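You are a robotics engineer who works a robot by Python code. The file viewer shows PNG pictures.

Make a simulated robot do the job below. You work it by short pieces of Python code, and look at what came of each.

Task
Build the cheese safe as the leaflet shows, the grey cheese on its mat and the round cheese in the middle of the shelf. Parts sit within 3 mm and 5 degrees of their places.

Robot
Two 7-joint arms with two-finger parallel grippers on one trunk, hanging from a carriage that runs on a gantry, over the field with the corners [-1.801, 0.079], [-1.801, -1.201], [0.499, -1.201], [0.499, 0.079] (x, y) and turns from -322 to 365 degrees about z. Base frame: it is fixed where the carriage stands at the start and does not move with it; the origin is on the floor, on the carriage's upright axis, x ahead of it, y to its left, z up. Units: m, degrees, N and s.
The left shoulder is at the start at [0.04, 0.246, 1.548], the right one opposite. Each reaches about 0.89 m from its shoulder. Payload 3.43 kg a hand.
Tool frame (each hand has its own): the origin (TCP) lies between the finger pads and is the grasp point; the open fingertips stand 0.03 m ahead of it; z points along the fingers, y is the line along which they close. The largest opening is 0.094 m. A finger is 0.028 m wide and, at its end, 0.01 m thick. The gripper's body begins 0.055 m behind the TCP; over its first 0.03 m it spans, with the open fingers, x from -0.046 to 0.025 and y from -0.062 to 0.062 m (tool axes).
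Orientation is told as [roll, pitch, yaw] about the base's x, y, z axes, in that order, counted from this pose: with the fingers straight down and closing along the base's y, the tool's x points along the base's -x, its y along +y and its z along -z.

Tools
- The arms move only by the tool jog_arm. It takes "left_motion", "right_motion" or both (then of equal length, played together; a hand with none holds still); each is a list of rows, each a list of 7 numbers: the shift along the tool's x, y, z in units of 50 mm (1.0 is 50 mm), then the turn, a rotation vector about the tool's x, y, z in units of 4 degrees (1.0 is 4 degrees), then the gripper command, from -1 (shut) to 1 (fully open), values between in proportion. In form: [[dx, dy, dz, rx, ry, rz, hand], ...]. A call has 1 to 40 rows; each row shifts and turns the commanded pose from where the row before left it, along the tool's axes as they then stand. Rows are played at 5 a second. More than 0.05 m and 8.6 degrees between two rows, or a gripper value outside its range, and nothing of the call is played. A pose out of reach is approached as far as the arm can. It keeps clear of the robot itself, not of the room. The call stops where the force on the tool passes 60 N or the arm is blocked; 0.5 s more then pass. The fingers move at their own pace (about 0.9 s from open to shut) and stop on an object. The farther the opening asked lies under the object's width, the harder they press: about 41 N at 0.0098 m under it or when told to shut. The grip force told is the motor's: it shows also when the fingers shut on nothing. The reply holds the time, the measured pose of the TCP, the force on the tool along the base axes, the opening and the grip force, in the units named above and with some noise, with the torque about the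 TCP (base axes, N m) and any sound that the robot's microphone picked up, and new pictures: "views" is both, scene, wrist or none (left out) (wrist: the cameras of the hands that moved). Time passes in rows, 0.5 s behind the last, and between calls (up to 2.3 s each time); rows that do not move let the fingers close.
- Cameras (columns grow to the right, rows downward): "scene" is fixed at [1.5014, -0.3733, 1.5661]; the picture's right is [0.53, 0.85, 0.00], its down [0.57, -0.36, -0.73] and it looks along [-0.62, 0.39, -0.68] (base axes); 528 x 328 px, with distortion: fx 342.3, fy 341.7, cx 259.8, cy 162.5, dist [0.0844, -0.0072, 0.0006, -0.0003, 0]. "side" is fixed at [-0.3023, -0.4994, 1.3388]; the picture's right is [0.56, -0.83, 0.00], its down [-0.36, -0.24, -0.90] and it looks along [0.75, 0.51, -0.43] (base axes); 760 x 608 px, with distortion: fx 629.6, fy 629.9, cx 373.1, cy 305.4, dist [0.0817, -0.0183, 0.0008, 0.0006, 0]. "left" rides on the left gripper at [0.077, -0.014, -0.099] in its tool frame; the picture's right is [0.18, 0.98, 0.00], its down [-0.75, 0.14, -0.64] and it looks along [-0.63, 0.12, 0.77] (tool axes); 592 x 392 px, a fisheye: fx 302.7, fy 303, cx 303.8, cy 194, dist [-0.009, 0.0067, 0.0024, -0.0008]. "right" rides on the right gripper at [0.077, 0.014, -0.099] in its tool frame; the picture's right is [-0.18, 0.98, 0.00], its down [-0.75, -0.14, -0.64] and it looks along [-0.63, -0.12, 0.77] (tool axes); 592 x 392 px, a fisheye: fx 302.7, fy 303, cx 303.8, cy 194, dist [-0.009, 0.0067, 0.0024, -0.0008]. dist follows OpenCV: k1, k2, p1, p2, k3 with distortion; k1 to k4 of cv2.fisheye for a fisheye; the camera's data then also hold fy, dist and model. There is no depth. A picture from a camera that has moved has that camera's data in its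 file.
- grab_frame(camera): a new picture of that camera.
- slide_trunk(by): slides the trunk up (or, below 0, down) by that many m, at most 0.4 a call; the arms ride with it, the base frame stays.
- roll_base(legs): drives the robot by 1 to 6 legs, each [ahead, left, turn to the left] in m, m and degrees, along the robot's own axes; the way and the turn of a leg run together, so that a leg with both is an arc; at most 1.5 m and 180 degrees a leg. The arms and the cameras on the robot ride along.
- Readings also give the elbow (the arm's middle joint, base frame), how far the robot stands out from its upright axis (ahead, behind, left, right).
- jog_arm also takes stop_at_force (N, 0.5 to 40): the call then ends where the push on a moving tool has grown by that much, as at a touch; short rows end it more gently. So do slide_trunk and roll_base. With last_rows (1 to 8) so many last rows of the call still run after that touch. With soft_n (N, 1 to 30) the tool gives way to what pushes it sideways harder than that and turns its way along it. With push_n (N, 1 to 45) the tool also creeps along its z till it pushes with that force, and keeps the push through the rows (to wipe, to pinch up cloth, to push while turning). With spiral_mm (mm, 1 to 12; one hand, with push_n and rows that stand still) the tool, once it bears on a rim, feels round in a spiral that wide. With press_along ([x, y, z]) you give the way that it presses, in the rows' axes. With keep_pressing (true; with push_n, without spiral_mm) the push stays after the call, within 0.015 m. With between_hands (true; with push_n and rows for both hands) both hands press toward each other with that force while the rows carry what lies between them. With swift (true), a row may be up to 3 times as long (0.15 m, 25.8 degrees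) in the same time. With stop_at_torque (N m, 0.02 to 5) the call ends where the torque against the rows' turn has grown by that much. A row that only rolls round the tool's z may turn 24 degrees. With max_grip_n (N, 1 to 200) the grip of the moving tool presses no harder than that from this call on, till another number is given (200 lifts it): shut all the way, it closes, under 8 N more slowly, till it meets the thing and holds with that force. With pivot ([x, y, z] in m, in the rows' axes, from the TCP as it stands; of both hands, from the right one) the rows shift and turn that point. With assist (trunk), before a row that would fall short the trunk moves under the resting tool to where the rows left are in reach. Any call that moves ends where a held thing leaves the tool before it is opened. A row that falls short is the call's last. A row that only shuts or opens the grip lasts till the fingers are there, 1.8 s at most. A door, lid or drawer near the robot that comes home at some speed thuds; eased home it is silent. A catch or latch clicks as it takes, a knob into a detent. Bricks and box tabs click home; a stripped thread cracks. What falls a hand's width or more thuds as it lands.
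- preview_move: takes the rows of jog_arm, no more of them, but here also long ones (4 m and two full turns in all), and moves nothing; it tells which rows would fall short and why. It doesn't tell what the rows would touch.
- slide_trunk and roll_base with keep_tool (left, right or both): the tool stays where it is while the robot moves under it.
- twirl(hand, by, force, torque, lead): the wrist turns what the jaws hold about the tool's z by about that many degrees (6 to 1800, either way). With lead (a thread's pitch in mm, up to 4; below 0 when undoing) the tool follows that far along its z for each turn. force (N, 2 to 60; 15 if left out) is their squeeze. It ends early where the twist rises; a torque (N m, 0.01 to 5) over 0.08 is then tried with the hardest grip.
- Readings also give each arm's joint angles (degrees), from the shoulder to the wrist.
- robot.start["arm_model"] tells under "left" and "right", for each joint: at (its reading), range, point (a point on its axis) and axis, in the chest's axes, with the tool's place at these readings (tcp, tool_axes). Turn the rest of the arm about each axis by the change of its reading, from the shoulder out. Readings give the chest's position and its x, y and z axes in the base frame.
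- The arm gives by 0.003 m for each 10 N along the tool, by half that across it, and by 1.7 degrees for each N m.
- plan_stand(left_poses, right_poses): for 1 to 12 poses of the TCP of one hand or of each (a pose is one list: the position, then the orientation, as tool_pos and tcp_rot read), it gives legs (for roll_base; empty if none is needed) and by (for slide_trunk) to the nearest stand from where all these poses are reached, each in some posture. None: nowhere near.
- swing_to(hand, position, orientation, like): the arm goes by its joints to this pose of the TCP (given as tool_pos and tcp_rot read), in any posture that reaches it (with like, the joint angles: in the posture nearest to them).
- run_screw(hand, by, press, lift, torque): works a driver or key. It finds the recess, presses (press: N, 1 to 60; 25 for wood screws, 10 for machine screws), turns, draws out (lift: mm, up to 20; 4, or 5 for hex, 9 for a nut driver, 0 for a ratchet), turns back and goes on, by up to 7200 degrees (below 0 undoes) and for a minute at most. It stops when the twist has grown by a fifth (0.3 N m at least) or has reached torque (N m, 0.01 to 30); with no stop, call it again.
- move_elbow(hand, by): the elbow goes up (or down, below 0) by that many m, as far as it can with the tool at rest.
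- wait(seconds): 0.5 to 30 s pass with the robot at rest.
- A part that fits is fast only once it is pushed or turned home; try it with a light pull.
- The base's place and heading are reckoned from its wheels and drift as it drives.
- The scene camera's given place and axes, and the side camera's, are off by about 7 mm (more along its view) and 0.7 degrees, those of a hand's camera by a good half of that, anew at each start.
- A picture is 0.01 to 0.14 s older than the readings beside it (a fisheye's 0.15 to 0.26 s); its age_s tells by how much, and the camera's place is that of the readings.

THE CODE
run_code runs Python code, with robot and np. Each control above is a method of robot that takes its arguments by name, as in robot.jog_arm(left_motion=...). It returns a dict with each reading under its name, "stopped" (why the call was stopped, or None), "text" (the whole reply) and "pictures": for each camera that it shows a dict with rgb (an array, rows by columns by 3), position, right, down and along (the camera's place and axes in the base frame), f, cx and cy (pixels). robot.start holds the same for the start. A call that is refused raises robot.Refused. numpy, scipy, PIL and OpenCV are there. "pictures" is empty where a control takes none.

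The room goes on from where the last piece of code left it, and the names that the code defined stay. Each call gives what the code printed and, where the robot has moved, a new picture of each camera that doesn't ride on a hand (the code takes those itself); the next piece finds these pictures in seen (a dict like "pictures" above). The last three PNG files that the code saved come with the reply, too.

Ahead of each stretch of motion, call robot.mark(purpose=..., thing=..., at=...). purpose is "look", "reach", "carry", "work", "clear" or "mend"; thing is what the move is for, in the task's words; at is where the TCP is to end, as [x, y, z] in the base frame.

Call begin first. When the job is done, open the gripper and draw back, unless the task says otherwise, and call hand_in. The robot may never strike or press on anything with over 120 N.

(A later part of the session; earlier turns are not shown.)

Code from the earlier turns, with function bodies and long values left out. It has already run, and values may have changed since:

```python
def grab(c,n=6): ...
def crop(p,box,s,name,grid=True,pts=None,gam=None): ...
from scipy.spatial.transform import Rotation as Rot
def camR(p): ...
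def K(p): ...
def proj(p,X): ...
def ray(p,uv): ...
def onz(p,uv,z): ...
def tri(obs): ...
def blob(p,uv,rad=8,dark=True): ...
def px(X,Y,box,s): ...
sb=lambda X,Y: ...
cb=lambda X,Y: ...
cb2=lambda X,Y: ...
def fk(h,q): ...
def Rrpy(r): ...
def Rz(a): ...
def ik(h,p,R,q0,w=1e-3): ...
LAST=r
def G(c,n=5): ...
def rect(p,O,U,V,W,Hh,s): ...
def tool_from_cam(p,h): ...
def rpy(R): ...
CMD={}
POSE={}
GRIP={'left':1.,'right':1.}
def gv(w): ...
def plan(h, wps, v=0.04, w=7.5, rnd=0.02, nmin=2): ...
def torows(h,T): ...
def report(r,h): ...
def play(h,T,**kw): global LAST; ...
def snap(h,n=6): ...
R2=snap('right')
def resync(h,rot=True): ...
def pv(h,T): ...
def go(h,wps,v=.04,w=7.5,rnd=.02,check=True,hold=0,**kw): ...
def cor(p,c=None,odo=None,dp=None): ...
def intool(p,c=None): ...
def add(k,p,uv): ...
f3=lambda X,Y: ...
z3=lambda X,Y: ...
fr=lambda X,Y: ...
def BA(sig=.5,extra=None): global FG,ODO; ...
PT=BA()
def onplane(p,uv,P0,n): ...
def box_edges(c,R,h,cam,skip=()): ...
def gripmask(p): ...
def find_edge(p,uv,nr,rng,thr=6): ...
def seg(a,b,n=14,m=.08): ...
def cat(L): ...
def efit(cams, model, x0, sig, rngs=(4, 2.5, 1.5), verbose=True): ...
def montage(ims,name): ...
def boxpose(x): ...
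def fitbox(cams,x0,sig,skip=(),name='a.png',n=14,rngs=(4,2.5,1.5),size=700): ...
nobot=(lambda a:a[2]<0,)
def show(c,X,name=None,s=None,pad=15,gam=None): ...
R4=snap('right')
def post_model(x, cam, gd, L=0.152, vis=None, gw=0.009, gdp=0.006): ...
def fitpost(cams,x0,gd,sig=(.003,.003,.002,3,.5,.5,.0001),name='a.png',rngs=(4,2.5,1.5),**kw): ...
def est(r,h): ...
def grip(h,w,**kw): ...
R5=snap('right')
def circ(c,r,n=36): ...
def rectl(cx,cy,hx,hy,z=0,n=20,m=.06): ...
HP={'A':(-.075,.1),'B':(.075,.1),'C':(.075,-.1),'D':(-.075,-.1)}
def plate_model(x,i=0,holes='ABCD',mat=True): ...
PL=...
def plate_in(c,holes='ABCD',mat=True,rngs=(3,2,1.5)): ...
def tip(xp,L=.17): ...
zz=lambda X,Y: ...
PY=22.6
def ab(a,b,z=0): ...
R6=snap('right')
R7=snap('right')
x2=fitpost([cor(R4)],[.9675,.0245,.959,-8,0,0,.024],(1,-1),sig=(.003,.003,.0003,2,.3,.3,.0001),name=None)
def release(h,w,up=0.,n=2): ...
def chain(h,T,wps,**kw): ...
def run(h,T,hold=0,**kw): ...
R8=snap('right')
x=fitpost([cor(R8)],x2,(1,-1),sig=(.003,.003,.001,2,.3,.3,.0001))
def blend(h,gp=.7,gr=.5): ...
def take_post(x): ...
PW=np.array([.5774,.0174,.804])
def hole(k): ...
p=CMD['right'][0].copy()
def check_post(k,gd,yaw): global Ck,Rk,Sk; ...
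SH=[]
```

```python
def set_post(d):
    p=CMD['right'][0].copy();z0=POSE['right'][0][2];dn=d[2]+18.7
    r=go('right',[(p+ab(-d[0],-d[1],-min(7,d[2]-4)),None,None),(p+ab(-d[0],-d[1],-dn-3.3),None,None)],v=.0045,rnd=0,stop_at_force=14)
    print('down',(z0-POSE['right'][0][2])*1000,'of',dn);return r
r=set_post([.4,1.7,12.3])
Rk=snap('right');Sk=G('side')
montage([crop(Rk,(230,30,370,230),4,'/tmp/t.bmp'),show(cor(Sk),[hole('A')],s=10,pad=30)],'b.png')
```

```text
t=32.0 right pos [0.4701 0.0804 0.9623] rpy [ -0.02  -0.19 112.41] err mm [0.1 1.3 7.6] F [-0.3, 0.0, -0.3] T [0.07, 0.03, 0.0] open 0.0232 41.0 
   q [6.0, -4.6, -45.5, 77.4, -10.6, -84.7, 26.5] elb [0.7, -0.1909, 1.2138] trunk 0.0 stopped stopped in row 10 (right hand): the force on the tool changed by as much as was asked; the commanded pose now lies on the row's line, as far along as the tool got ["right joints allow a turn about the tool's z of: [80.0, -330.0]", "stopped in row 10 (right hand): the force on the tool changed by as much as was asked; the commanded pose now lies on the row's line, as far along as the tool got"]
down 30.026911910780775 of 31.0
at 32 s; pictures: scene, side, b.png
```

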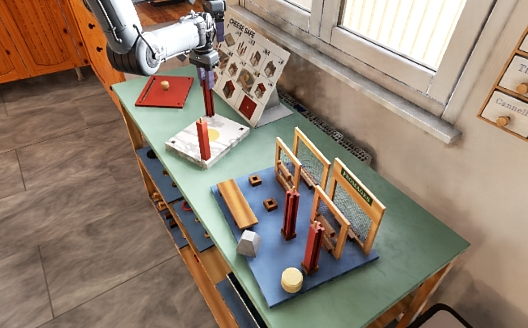

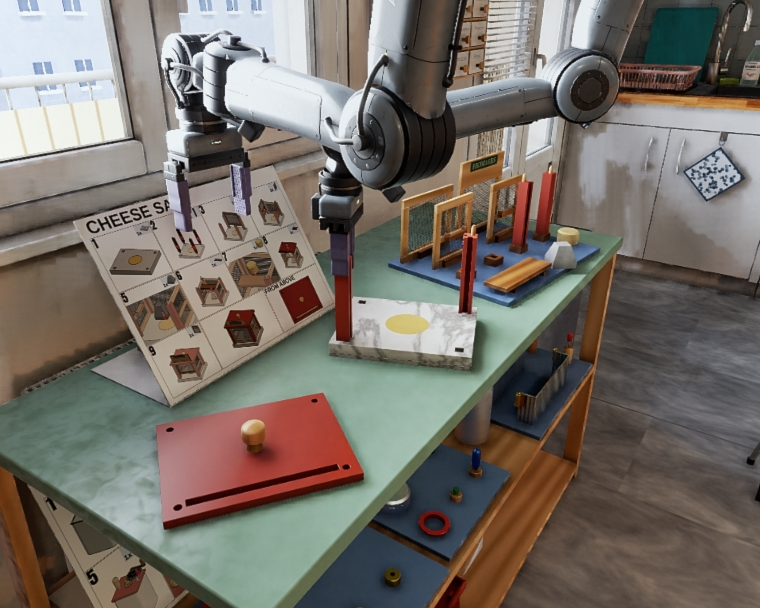

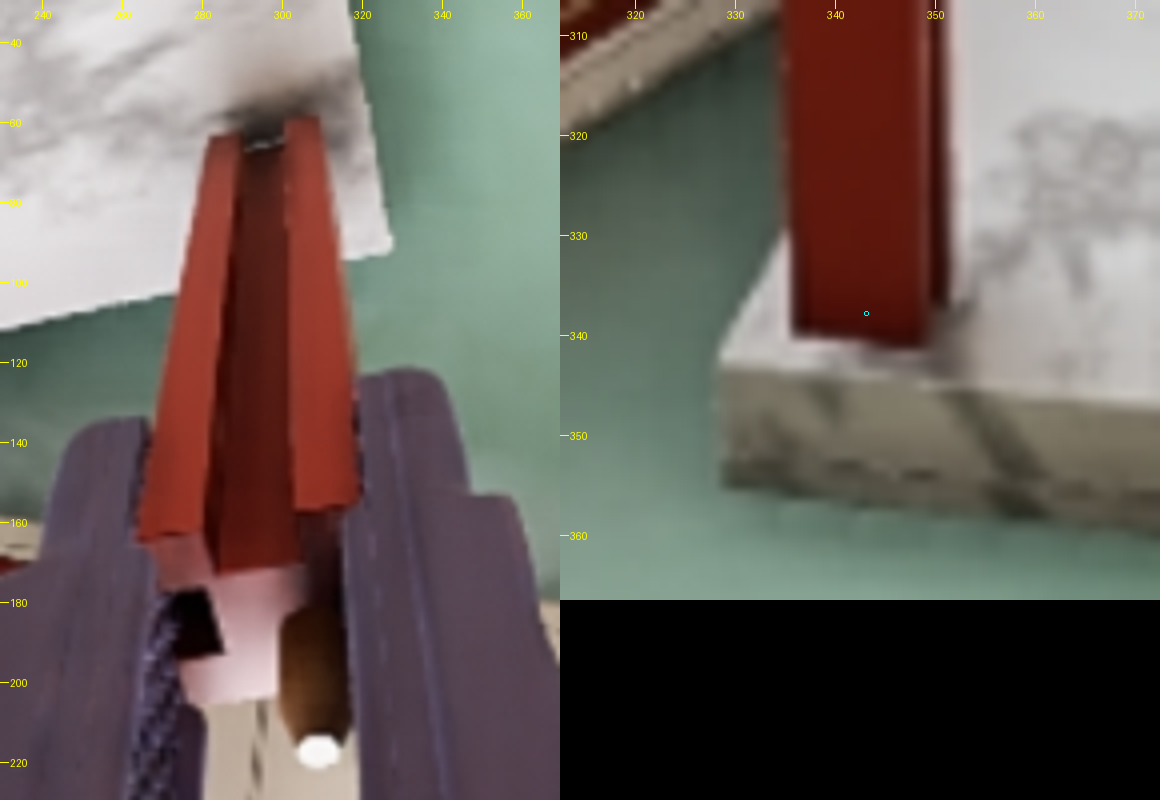

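```python
blend('right',1,.4)
p=CMD['right'][0].copy()
x3=np.array([1.0765,.0072,.959,-8,0,0,.024])
robot.mark(purpose='clear',thing='second post',at=[float(p[0]),float(p[1]),1.027])
run('right',release('right',.052,0,1))
robot.mark(purpose='reach',thing='third post',at=[float(x3[0]),float(x3[1]),.966])
go('right',[(np.r_[p[:2],1.027],None,None),(np.r_[x3[:2],1.027],82,None),(np.r_[x3[:2],1.005],82,None)],v=.045,rnd=.012,hold=1)
R9=snap('right');S9=G('side');C9=G('scene')
x=fitpost([cor(R9)],x3,(1,-1),sig=(.003,.003,.001,2,.3,.3,.0001),rngs=(6,3,1.5));print('post-tool',(x[:3]-POSE['right'][0])*1000)
crop(R9,(0,0,592,300),2.7,'b.png')
```

```text
t=32.8 right pos [0.4703 0.0795 0.9628] rpy [ -0.01  -0.13 112.4 ] err mm [ 0.2 -1.   0.5] F [-0.1, -0.3, 0.3] T [-0.03, -0.01, 0.0] open 0.0524 0.1 
   q [5.8, -4.5, -45.5, 77.6, -10.6, -84.7, 26.5] elb [0.7025, -0.193, 1.2163] trunk 0.0 stopped None ["right joints allow a turn about the tool's z of: [80.0, -330.0]"]
t=37.0 right pos [1.0782 0.006  1.0039] rpy [ 0.19  0.32 81.97] err mm [ 1.7 -1.2 -1.1] F [-0.3, -0.2, 0.3] T [-0.01, -0.03, -0.01] open 0.0524 0.0 
   q [4.2, 4.0, 47.7, 85.9, -14.2, -92.1, -32.9] elb [0.7957, -0.214, 1.2136] trunk 0.0 stopped None ["right joints allow a turn about the tool's z of: [290.0, -200.0]"]
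fit [ 1.0766  0.0083  0.9598 -7.6232 -0.2293 -0.0524  0.024 ] 
 sd [0.0002 0.0004 0.0007 0.419  0.2475 0.1254 0.0001] n [101] med px 0.34
post-tool [ -1.6853   2.3227 -44.1133]
at 37 s; pictures: scene, side, a.png, b.png
```

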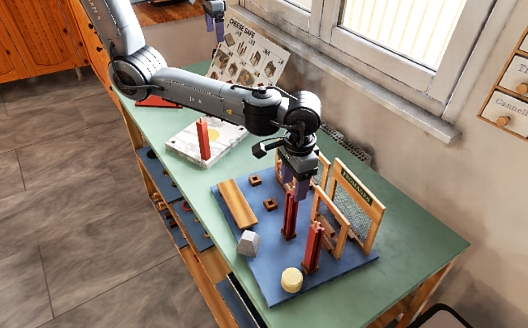

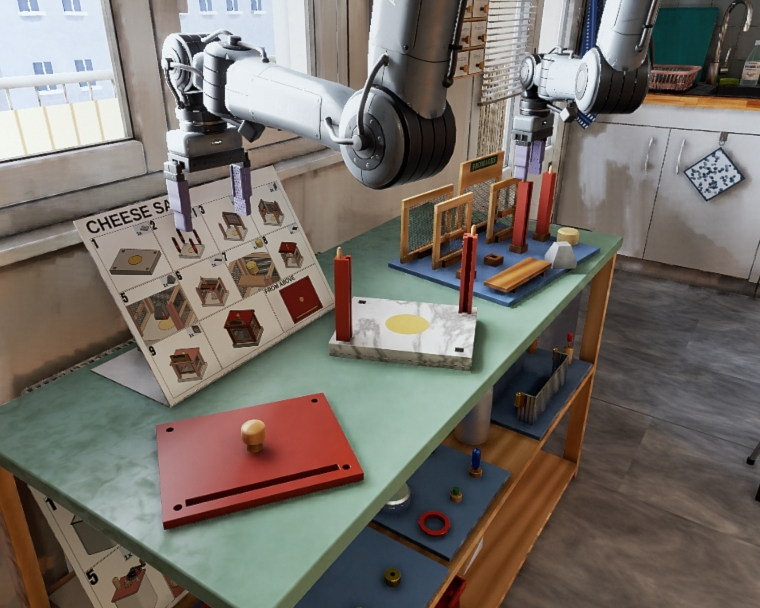

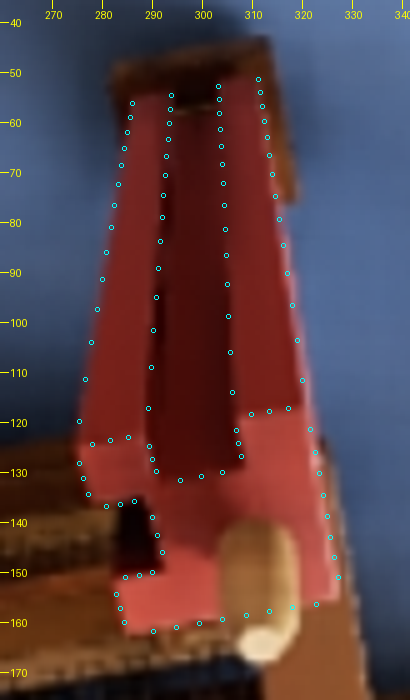

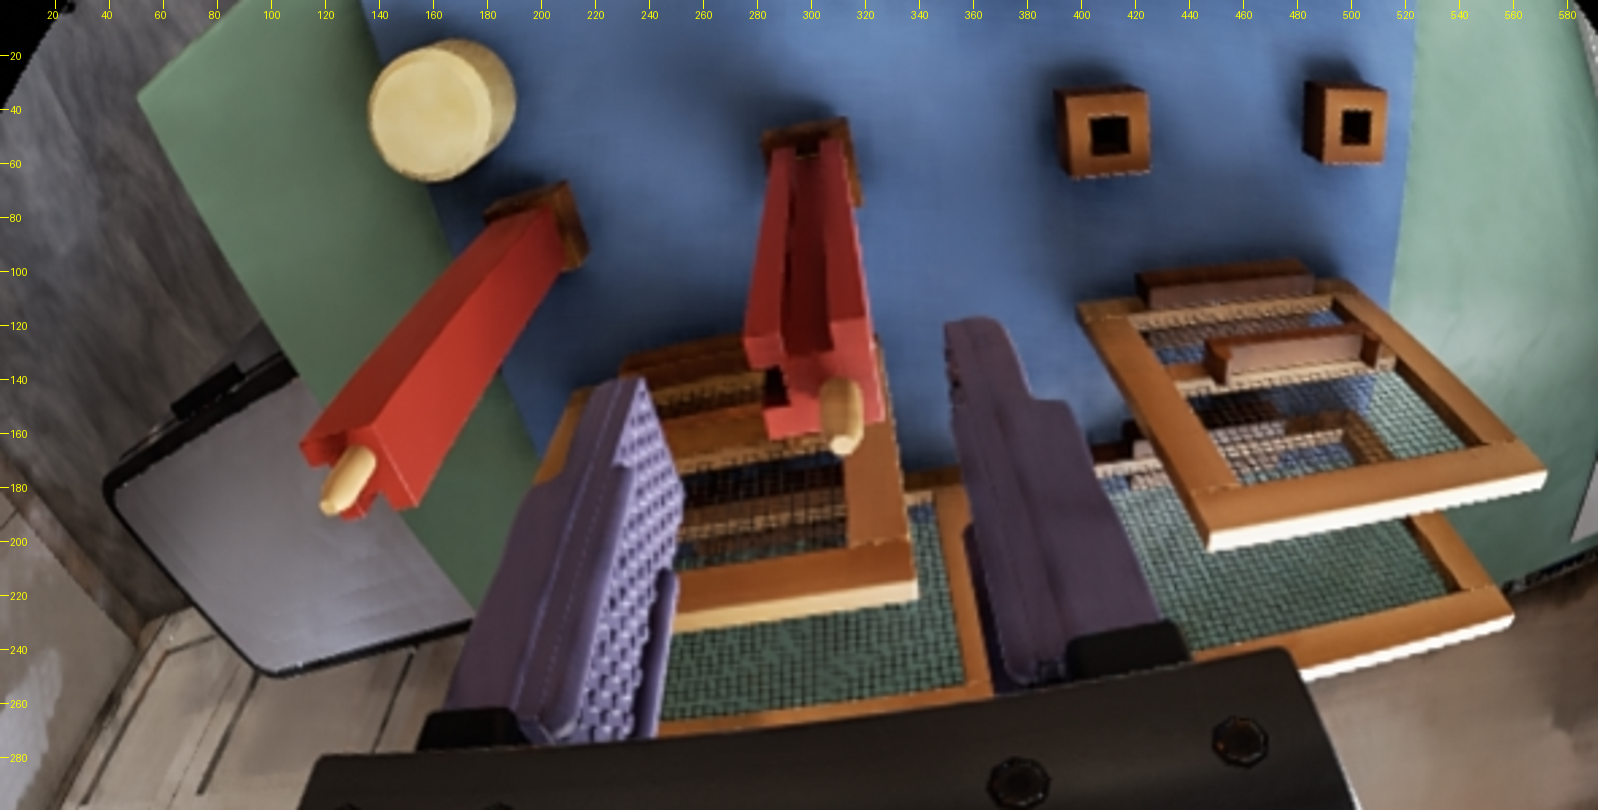

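```python
take_post(x)
assert .021<LAST['right_opening']<.026
robot.mark(purpose='carry',thing='third post',at=[*map(float,hole('B')[:2]),.962])
blend('right',.5,.2)
p=CMD['right'][0].copy()
go('right',[(p+[0,0,.05],None,None),([.78,.05,1.016],45,None),(np.r_[hole('B')[:2]+[.02,-.01],1.012],PY+2,None),(np.r_[hole('B')[:2],.989],PY,None)],v=.035,rnd=.012,hold=2)
d1,d2=check_post('B',(-1,-1),PY)
```

```text
t=39.0 right pos [1.0748 0.0093 0.967 ] rpy [-0.1  -0.17 81.91] err mm [-1.2  0.7 -0.1] F [0.4, -0.1, 0.3] T [-0.02, -0.05, 0.03] open 0.023 41.2 
   q [3.5, 5.0, 45.7, 79.8, -13.3, -85.5, -31.9] elb [0.7979, -0.2171, 1.2159] trunk 0.0 stopped None ["right joints allow a turn about the tool's z of: [360.0, -250.0]"]
t=43.2 right pos [0.6085 0.1381 0.9905] rpy [-0.01 -0.02 22.72] err mm [ 0.3 -0.5  1.5] F [0.5, 0.6, -0.1] T [0.0, 0.0, -0.01] open 0.023 41.6 
   q [4.1, -2.5, -30.9, 84.9, 26.3, -89.8, 64.7] elb [0.7177, -0.1988, 1.2103] trunk 0.0 stopped None ["right joints allow a turn about the tool's z of: [90.0, -360.0]"]
fit [ 0.5797  0.0167  0.8035 22.7316  0.1949  0.2447  0.0145  0.04  ] 
 sd [0.0002 0.0001 0.0003 0.1017 0.     0.     0.0003 0.0001] n [82] med px 0.12
fit [ 0.6083  0.1379  0.9829 22.4059 -0.6701  0.3111  0.0239] 
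 sd [0.0004 0.0001 0.0006 0.5447 0.0829 0.307  0.0001] n [73] med px 0.29
fit [ 0.6089  0.138   0.9827 24.225  -0.2031 -0.1875  0.0237  0.0239  0.151 ] 
 sd [0.0006 0.0004 0.0008 0.9351 0.2283 0.2693 0.0003 0.0002 0.0008] n [71, 35] med px 0.23
hand [-3.3831 -0.814   9.4168] fixed [-0.971  -0.8487  9.452 ]
at 43 s; pictures: scene, side, a.png, b.png
```

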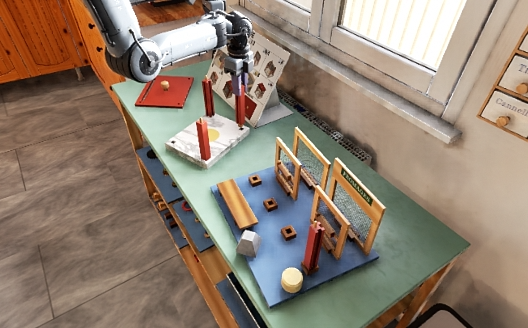

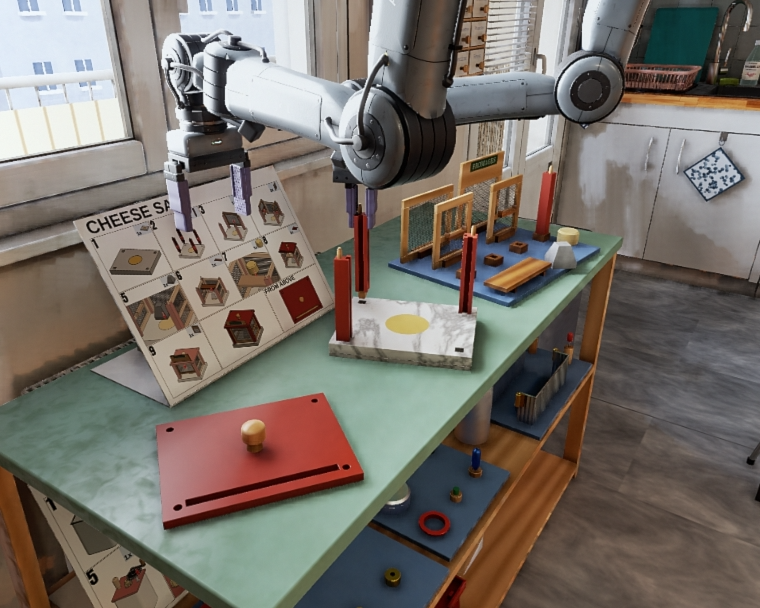

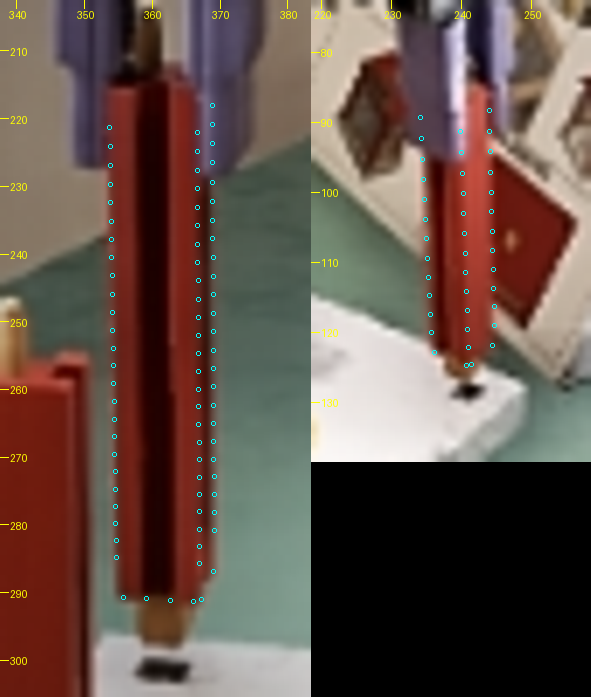

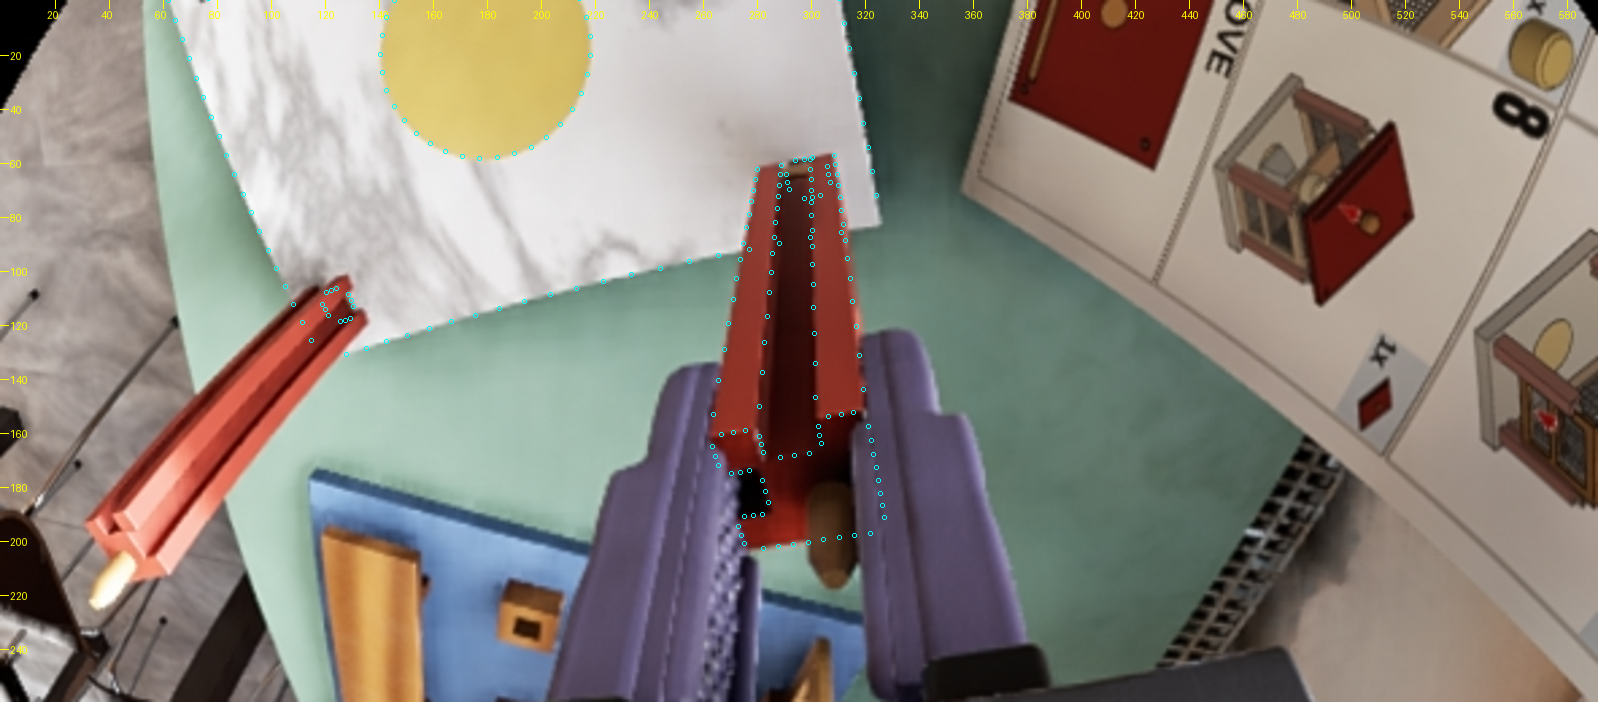

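```python
def shoulder(Rk,k,yaw):
    c=cor(Rk);pl=plate_in(c,'',rngs=(4,2,1.5));c.pop('mask',None)
    t=Rk['tool'][0];R=Rz(yaw);z=t[2]-.0072-.151
    def m(x,i):
        L=[seg([-.012,-.012,0],[-.012,-.0045,0],4,.25),seg([-.012,.0045,0],[-.012,.012,0],4,.25),seg([-.012,-.012,0],[-.012,-.012,.04],6),seg([-.012,.012,0],[-.012,.012,.04],6),seg([-.012,-.0045,.02],[-.012,-.0045,.06],6),seg([-.012,.0045,.02],[-.012,.0045,.06],6)]
        X,T=cat(L);return np.r_[x,z]+X@R.T,T@R.T
    x=efit([c],m,t[:2],[.003,.003],rngs=(3,2,1.5),verbose=False)
    return (Rz(-pl[3])@(np.r_[x,z]-pl[:3])-np.r_[HP[k],0])*1000
print(shoulder(R5,'C',PY),shoulder(R6,'C',PY),shoulder(SH[0][1],'A',PY+90),shoulder(SH[1][1],'B',PY),sep='\n')
montage([crop(p_,(272,45,322,85),10,'/tmp/t.bmp') for p_ in(R5,SH[0][1],SH[1][1])],'a.png')
montage([crop(Ck,(230,115,252,135),30,'/tmp/t.bmp',pts=proj(cor(Ck),[PT['B']+[0,0,z] for z in(0,.01,.02,.028)]))],'b.png')
```

```text
fit [ 0.5773  0.0174  0.8039 22.6963  0.1949  0.2447  0.0142  0.0399] 
 sd [0.0002 0.0002 0.0004 0.1192 0.     0.     0.0003 0.0002] n [43] med px 0.14
fit [ 0.5776  0.0175  0.8041 22.6051  0.1949  0.2447  0.0142  0.04  ] 
 sd [0.0002 0.0002 0.0003 0.1188 0.     0.     0.0003 0.0002] n [44] med px 0.14
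fit [ 0.5781  0.018   0.8033 22.5976  0.1949  0.2447  0.0142  0.0398] 
 sd [0.0002 0.0002 0.0004 0.1259 0.     0.     0.0003 0.0002] n [49] med px 0.12
fit [ 0.5797  0.0167  0.8034 22.7086  0.1949  0.2447  0.0142  0.04  ] 
 sd [0.0002 0.0002 0.0003 0.1347 0.     0.     0.0003 0.0001] n [65] med px 0.11
[-0.6816  0.4578 31.0304]
[ 0.1805 -0.3419 -0.1145]
[ 0.4395  1.8024 30.8955]
[-2.7563 -0.4704 28.8761]
at 43 s; pictures: a.png, b.png
```

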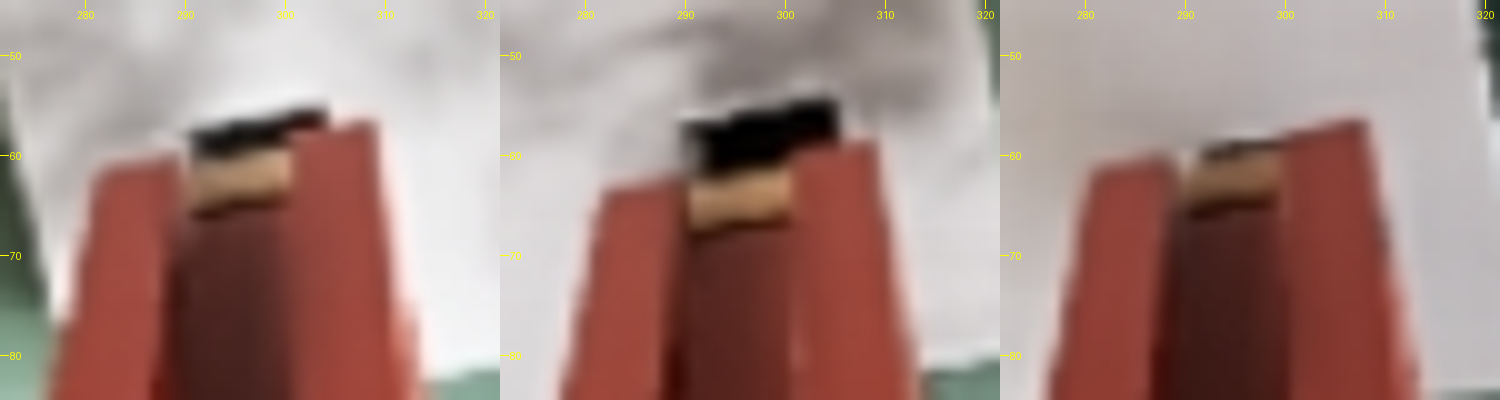

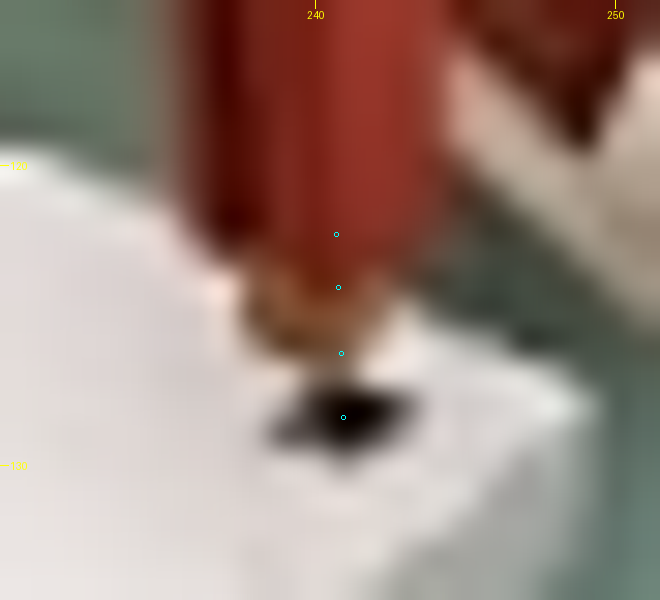

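```python
def set_post(d):
    p=CMD['right'][0].copy();z0=POSE['right'][0][2];dn=d[2]
    r=go('right',[(p+ab(-d[0],-d[1],-min(7,d[2]-24)),None,None),(p+ab(-d[0],-d[1],-dn-6),None,None)],v=.0045,rnd=0,stop_at_force=14)
    print('down',(z0-POSE['right'][0][2])*1000,'of',dn);return r
r=set_post([-2.7,-.5,28.9])
Rk=snap('right');print(shoulder(Rk,'B',PY));SH.append(('B2',Rk))
assert POSE['right'][0][2]<.9642 and r['stopped']
blend('right',1,.4)
p=CMD['right'][0].copy()
x4=np.array([1.1885,-.0078,.959,-8,0,0,.024])
x4=fitpost([cor(R9)],x4,(1,1),sig=(.003,.003,.0003,2,.3,.3,.0001),rngs=(6,3,1.5),name=None)
robot.mark(purpose='clear',thing='third post',at=[float(p[0]),float(p[1]),1.027])
run('right',release('right',.052,0,1))
robot.mark(purpose='reach',thing='fourth post',at=[float(x4[0]),float(x4[1]),.966])
go('right',[(np.r_[p[:2],1.027],None,None),(np.r_[x4[:2],1.027],82,None),(np.r_[x4[:2],1.005],82,None)],v=.045,rnd=.012,hold=1)
R10=snap('right');S10=G('side');C10=G('scene')
x=fitpost([cor(R10)],x4,(1,1),sig=(.003,.003,.001,2,.3,.3,.0001),rngs=(6,3,1.5));print('post-tool',(x[:3]-POSE['right'][0])*1000)
crop(R10,(0,0,592,300),2.7,'b.png')
```

```text
t=45.8 right pos [0.6098 0.1391 0.9628] rpy [ 0.16 -0.06 22.71] err mm [-0.7 -1.   8.7] F [-0.2, 0.7, -0.1] T [0.09, 0.0, -0.04] open 0.023 41.1 
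   q [3.7, -4.5, -28.3, 79.9, 25.1, -84.7, 63.5] elb [0.7049, -0.1979, 1.2135] trunk 0.0 stopped stopped in row 10 (right hand): the force on the tool changed by as much as was asked; the commanded pose now lies on the row's line, as far along as the tool got ["right joints allow a turn about the tool's z of: [50.0, -360.0]", "stopped in row 10 (right hand): the force on the tool changed by as much as was asked; the commanded pose now lies on the row's line, as far along as the tool got"]
down 27.74473459484539 of 28.9
fit [ 0.5783  0.0169  0.8038 22.6112  0.1949  0.2447  0.0142  0.04  ] 
 sd [0.0002 0.0001 0.0003 0.1154 0.     0.     0.0003 0.0001] n [66] med px 0.1
[0.0837 0.1176 0.7643]
fit [ 1.1867 -0.0068  0.9589 -8.6    -0.2008  0.1777  0.024 ] 
 sd [0.0003 0.0002 0.0003 0.3983 0.1341 0.2643 0.0001] n [87] med px 0.23
t=46.6 right pos [0.6106 0.1372 0.963 ] rpy [ 0.18 -0.05 22.72] err mm [ 0.8 -1.9  0.2] F [0.0, 0.8, 0.5] T [0.01, 0.02, -0.02] open 0.0523 0.1 
   q [3.5, -4.4, -28.3, 80.2, 25.1, -84.7, 63.5] elb [0.7075, -0.2001, 1.2129] trunk 0.0 stopped None ["right joints allow a turn about the tool's z of: [50.0, -360.0]"]
t=50.9 right pos [ 1.1862 -0.0071  1.0047] rpy [-0.01 -0.05 82.04] err mm [-0.5 -0.2 -0.3] F [1.3, 0.6, -0.1] T [-0.01, -0.03, 0.0] open 0.0523 0.1 
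   q [11.7, 17.5, 53.5, 66.4, -15.2, -87.2, -39.6] elb [0.8796, -0.1885, 1.2413] trunk 0.0 stopped None ["right joints allow a turn about the tool's z of: [360.0, -230.0]"]
fit [ 1.1853 -0.008   0.9613 -8.7312 -0.5541  0.0548  0.0241] 
 sd [0.0002 0.0005 0.0009 0.494  0.2646 0.1509 0.0001] n [72] med px 0.27
post-tool [ -0.8735  -0.9152 -43.4035]
at 51 s; pictures: scene, side, a.png, b.png
```

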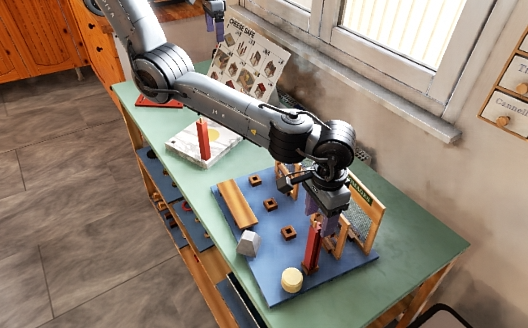

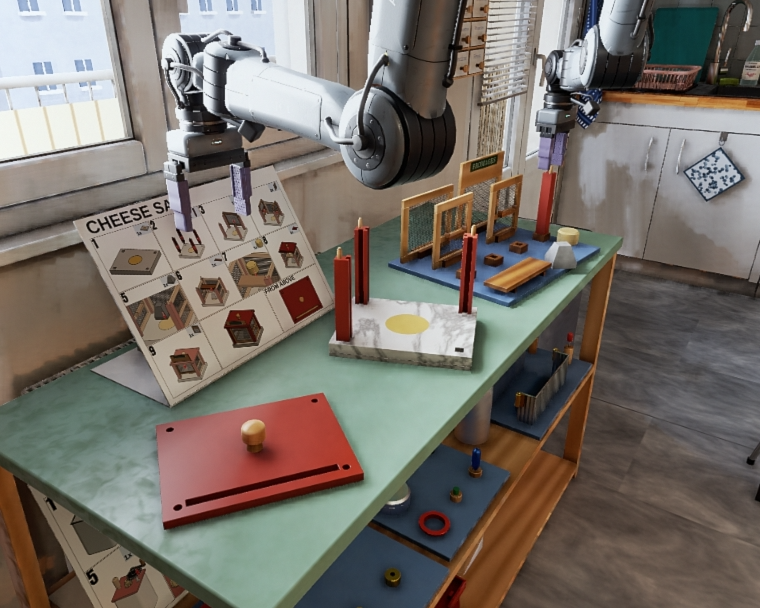

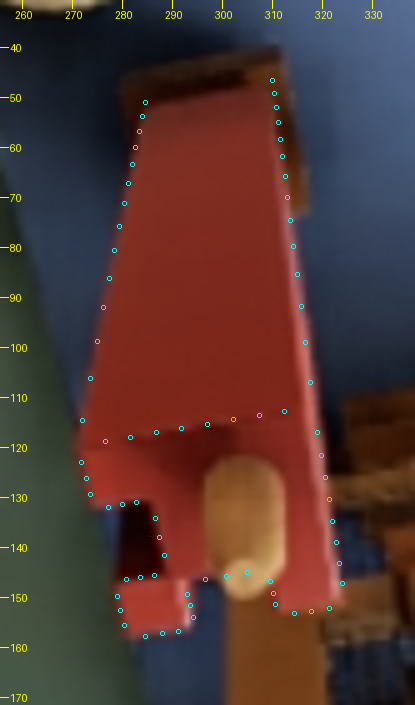

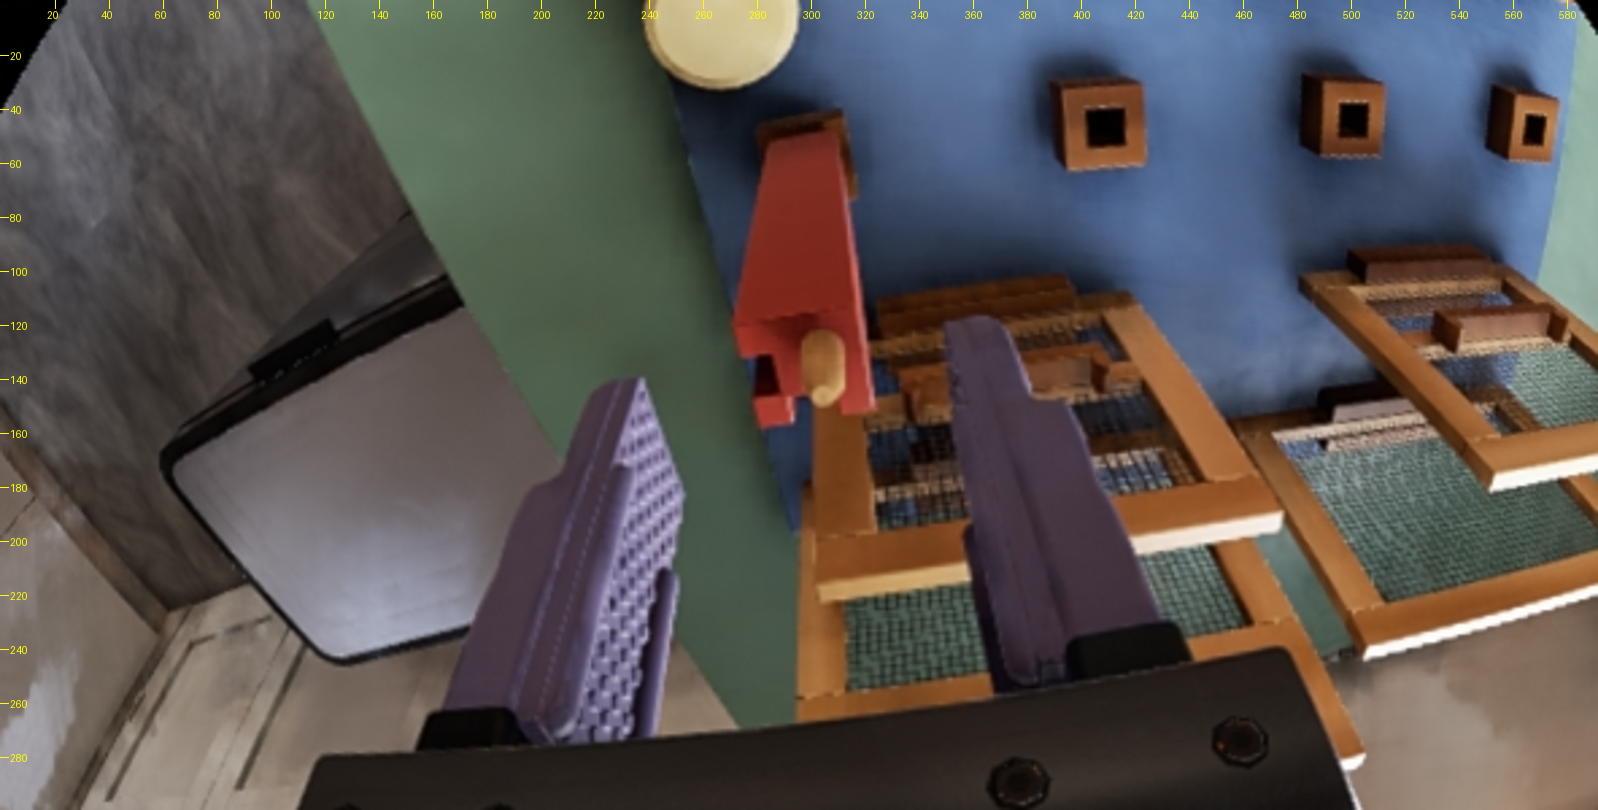

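```python
x[2]-=.0009;x[1]+=.0004
take_post(x)
assert .021<LAST['right_opening']<.026
robot.mark(purpose='carry',thing='fourth post',at=[*map(float,hole('D')[:2]),.962])
blend('right',.5,.2)
PW=np.array([.5782,.0173,.8037])
p=CMD['right'][0].copy();hd=hole('D')
T1=plan('right',[(p+[0,0,.05],None,None),([.98,-.025,1.016],90,None),([.70,-.125,1.008],PY+85,None),(np.r_[hd[:2]+[.02,-.004],1.002],PY+90,None),(np.r_[hd[:2],.989],PY+90,None)],v=.035,rnd=.012)
print(pv('right',T1))
run('right',T1,hold=2)
d1,d2=check_post('D',(1,1),PY)
```

```text
t=52.9 right pos [ 1.1851 -0.0077  0.9659] rpy [ 0.04 -0.01 82.06] err mm [-0.4 -0.2 -1.5] F [-0.8, -0.4, 0.4] T [0.01, 0.05, 0.05] open 0.023 40.9 
   q [11.8, 19.2, 51.5, 58.2, -14.1, -80.3, -39.5] elb [0.8856, -0.1876, 1.246] trunk 0.0 stopped None ["right joints allow a turn about the tool's z of: [360.0, -280.0]"]
every row is in reach
t=58.5 right pos [ 0.5478 -0.1022  0.9902] rpy [ -0.17  -0.15 112.56] err mm [0.5 1.6 1.2] F [0.0, -0.7, -0.3] T [-0.03, 0.0, 0.02] open 0.023 41.3 
   q [-11.4, 21.4, -62.6, 111.7, 18.6, -87.4, 16.2] elb [0.8328, -0.3182, 1.2258] trunk 0.0 stopped None ["right joints allow a turn about the tool's z of: [210.0, -270.0]"]
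fit [ 0.5777  0.0198  0.8044 22.6099  0.1949  0.2447  0.0144  0.0397] 
 sd [0.0002 0.0002 0.0004 0.1104 0.     0.     0.0003 0.0002] n [77] med px 0.16
fit [ 0.5474 -0.1018  0.9838 22.8173  0.2084 -0.5012  0.024 ] 
 sd [0.0001 0.0005 0.0006 0.6107 0.3718 0.123  0.0001] n [46] med px 0.37
fit [ 0.5499 -0.1036  0.9826 22.8702  0.0018 -0.0338  0.0239  0.0237  0.1511] 
 sd [0.0007 0.0004 0.0008 0.4565 0.2035 0.2702 0.0003 0.0002 0.0008] n [73, 35] med px 0.21
hand [ 1.8618 -0.6091  9.4702] fixed [ 1.8223 -0.6435  9.3334]
at 59 s; pictures: scene, side, a.png, b.png
```

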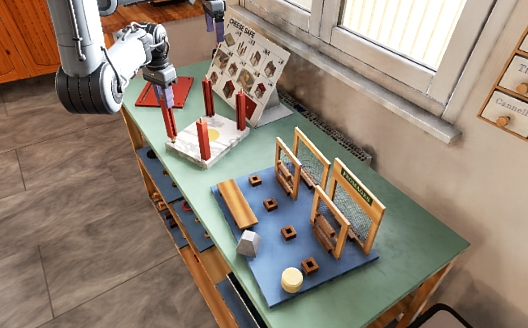

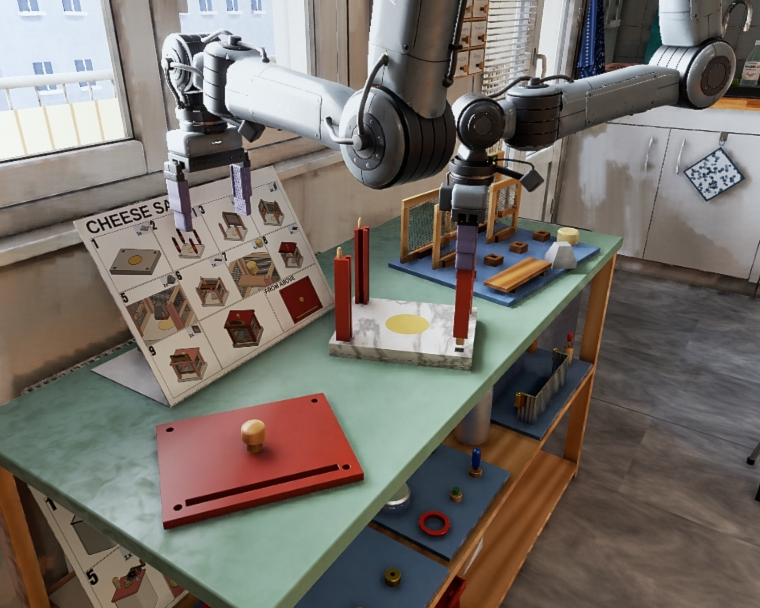

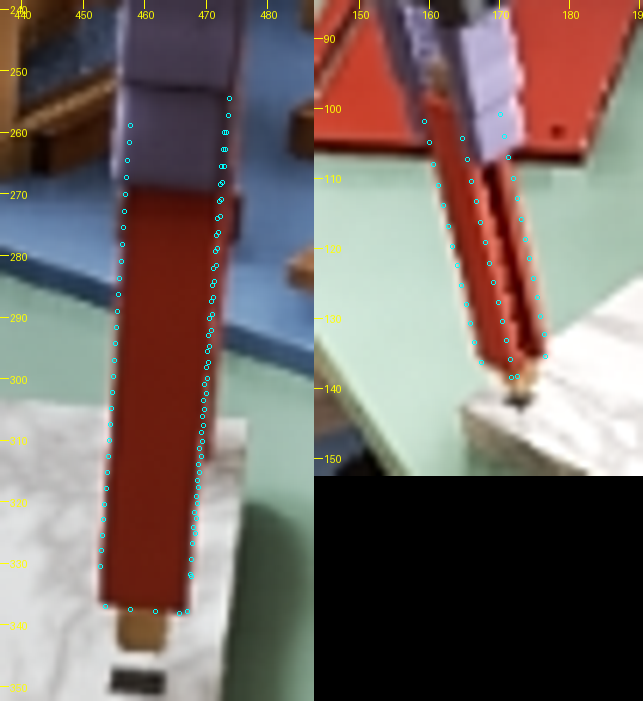

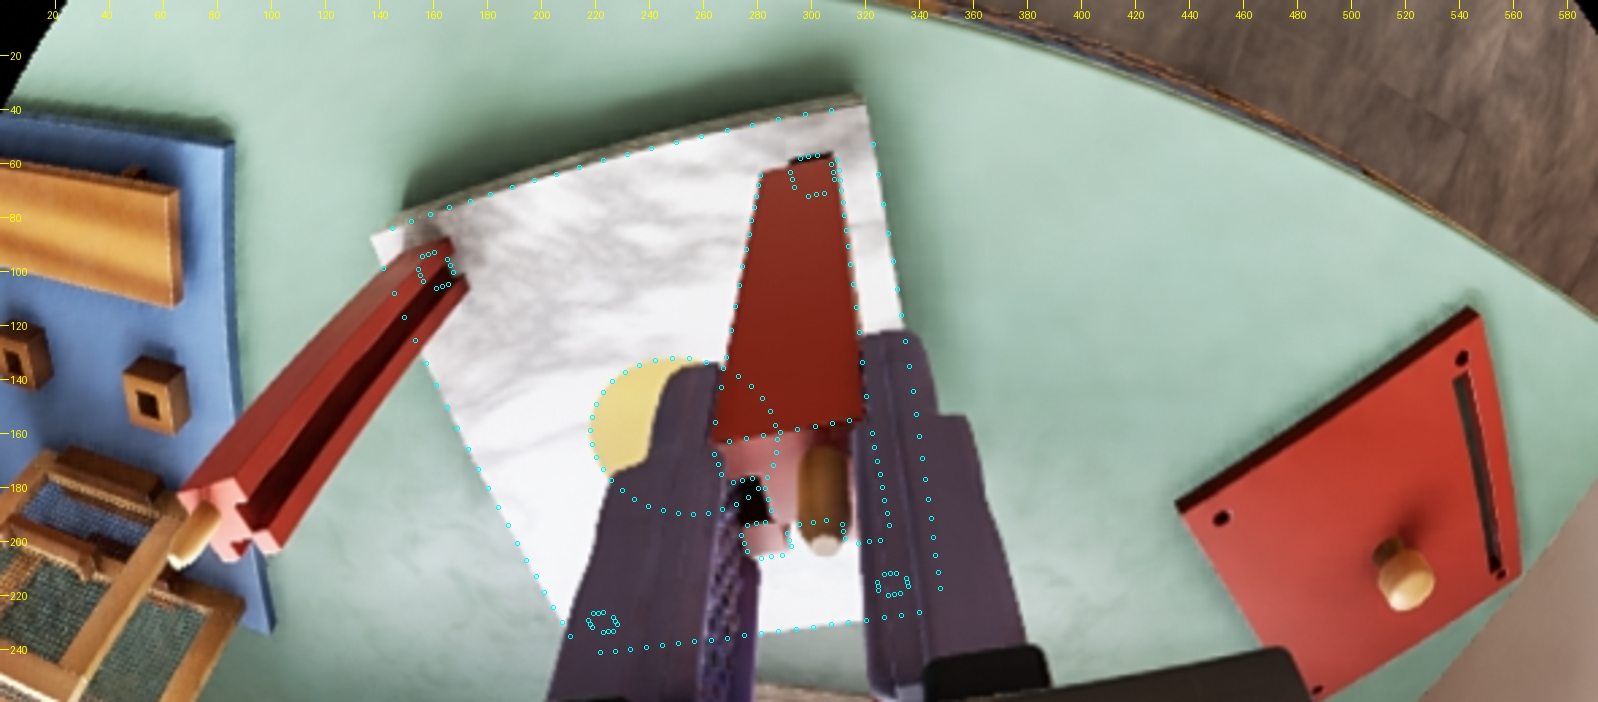

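```python
r=set_post([1.8,-.6,28.4])
Rk=snap('right');print(shoulder(Rk,'D',PY+90));SH.append(('D2',Rk))
# measure the panels from the pictures already taken
PAN={}
for n,(k0,k1),cams,Hh in(('back',('bk0','bk1'),[R2,R4,R8,R9,R10],.152),('s1',('s10','s11'),[R4,R8,R9,R10],.152),('s2',('s20','s21'),[R4,R8,R9,R10],.152)):
    c=(PT[k0]+PT[k1])/2;L=np.linalg.norm(PT[k0]-PT[k1])
    PAN[n]=fitbox([cor(p_) for p_ in cams],[c[0]-.001,c[1],c[2],-8.1,0,0,L,.007,Hh],[.002,.002,.001,1,.7,.3,.002,.001,.001],nobot,name=n+'.png',size=420)
```

```text
t=61.1 right pos [ 0.5454 -0.1033  0.963 ] rpy [ -0.29  -0.1  112.67] err mm [-0.1  0.7  8.4] F [-0.9, -1.4, 1.0] T [-0.12, 0.04, 0.01] open 0.0229 41.2 
   q [-12.3, 19.7, -61.4, 106.6, 17.9, -83.3, 15.5] elb [0.8189, -0.3198, 1.2228] trunk -0.001 stopped stopped in row 10 (right hand): the force on the tool changed by as much as was asked; the commanded pose now lies on the row's line, as far along as the tool got ["right joints allow a turn about the tool's z of: [170.0, -340.0]", "stopped in row 10 (right hand): the force on the tool changed by as much as was asked; the commanded pose now lies on the row's line, as far along as the tool got"]
down 27.26510262258508 of 28.4
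fit [ 0.5782  0.0198  0.8039 22.5092  0.1949  0.2447  0.0142  0.0397] 
 sd [0.0002 0.0002 0.0004 0.1172 0.     0.     0.0003 0.0002] n [59] med px 0.12
[-0.8975 -0.7337  0.83  ]
fit [ 0.9412  0.1841  0.9399 -8.0479 -0.8465  0.1803  0.1856  0.0078  0.152 ] 
 sd [0.0002 0.0001 0.0001 0.0611 0.1017 0.0879 0.0002 0.0001 0.001 ] n [110, 12, 39, 48, 102] med px 0.22
fit [ 0.9247  0.1102  0.9403 -7.9597  0.1538 -0.008   0.1353  0.0076  0.152 ] 
 sd [0.0001 0.0002 0.0002 0.07   0.1275 0.0653 0.0001 0.0001 0.001 ] n [85, 95, 154, 94] med px 0.23
fit [ 1.1424  0.0789  0.9412 -8.5271  0.6894 -0.2188  0.137   0.0074  0.152 ] 
 sd [0.0002 0.0002 0.0002 0.0902 0.1377 0.0904 0.0002 0.0002 0.001 ] n [108, 75, 105, 92] med px 0.39
at 61 s; pictures: scene, side, s1.png, s2.png
```

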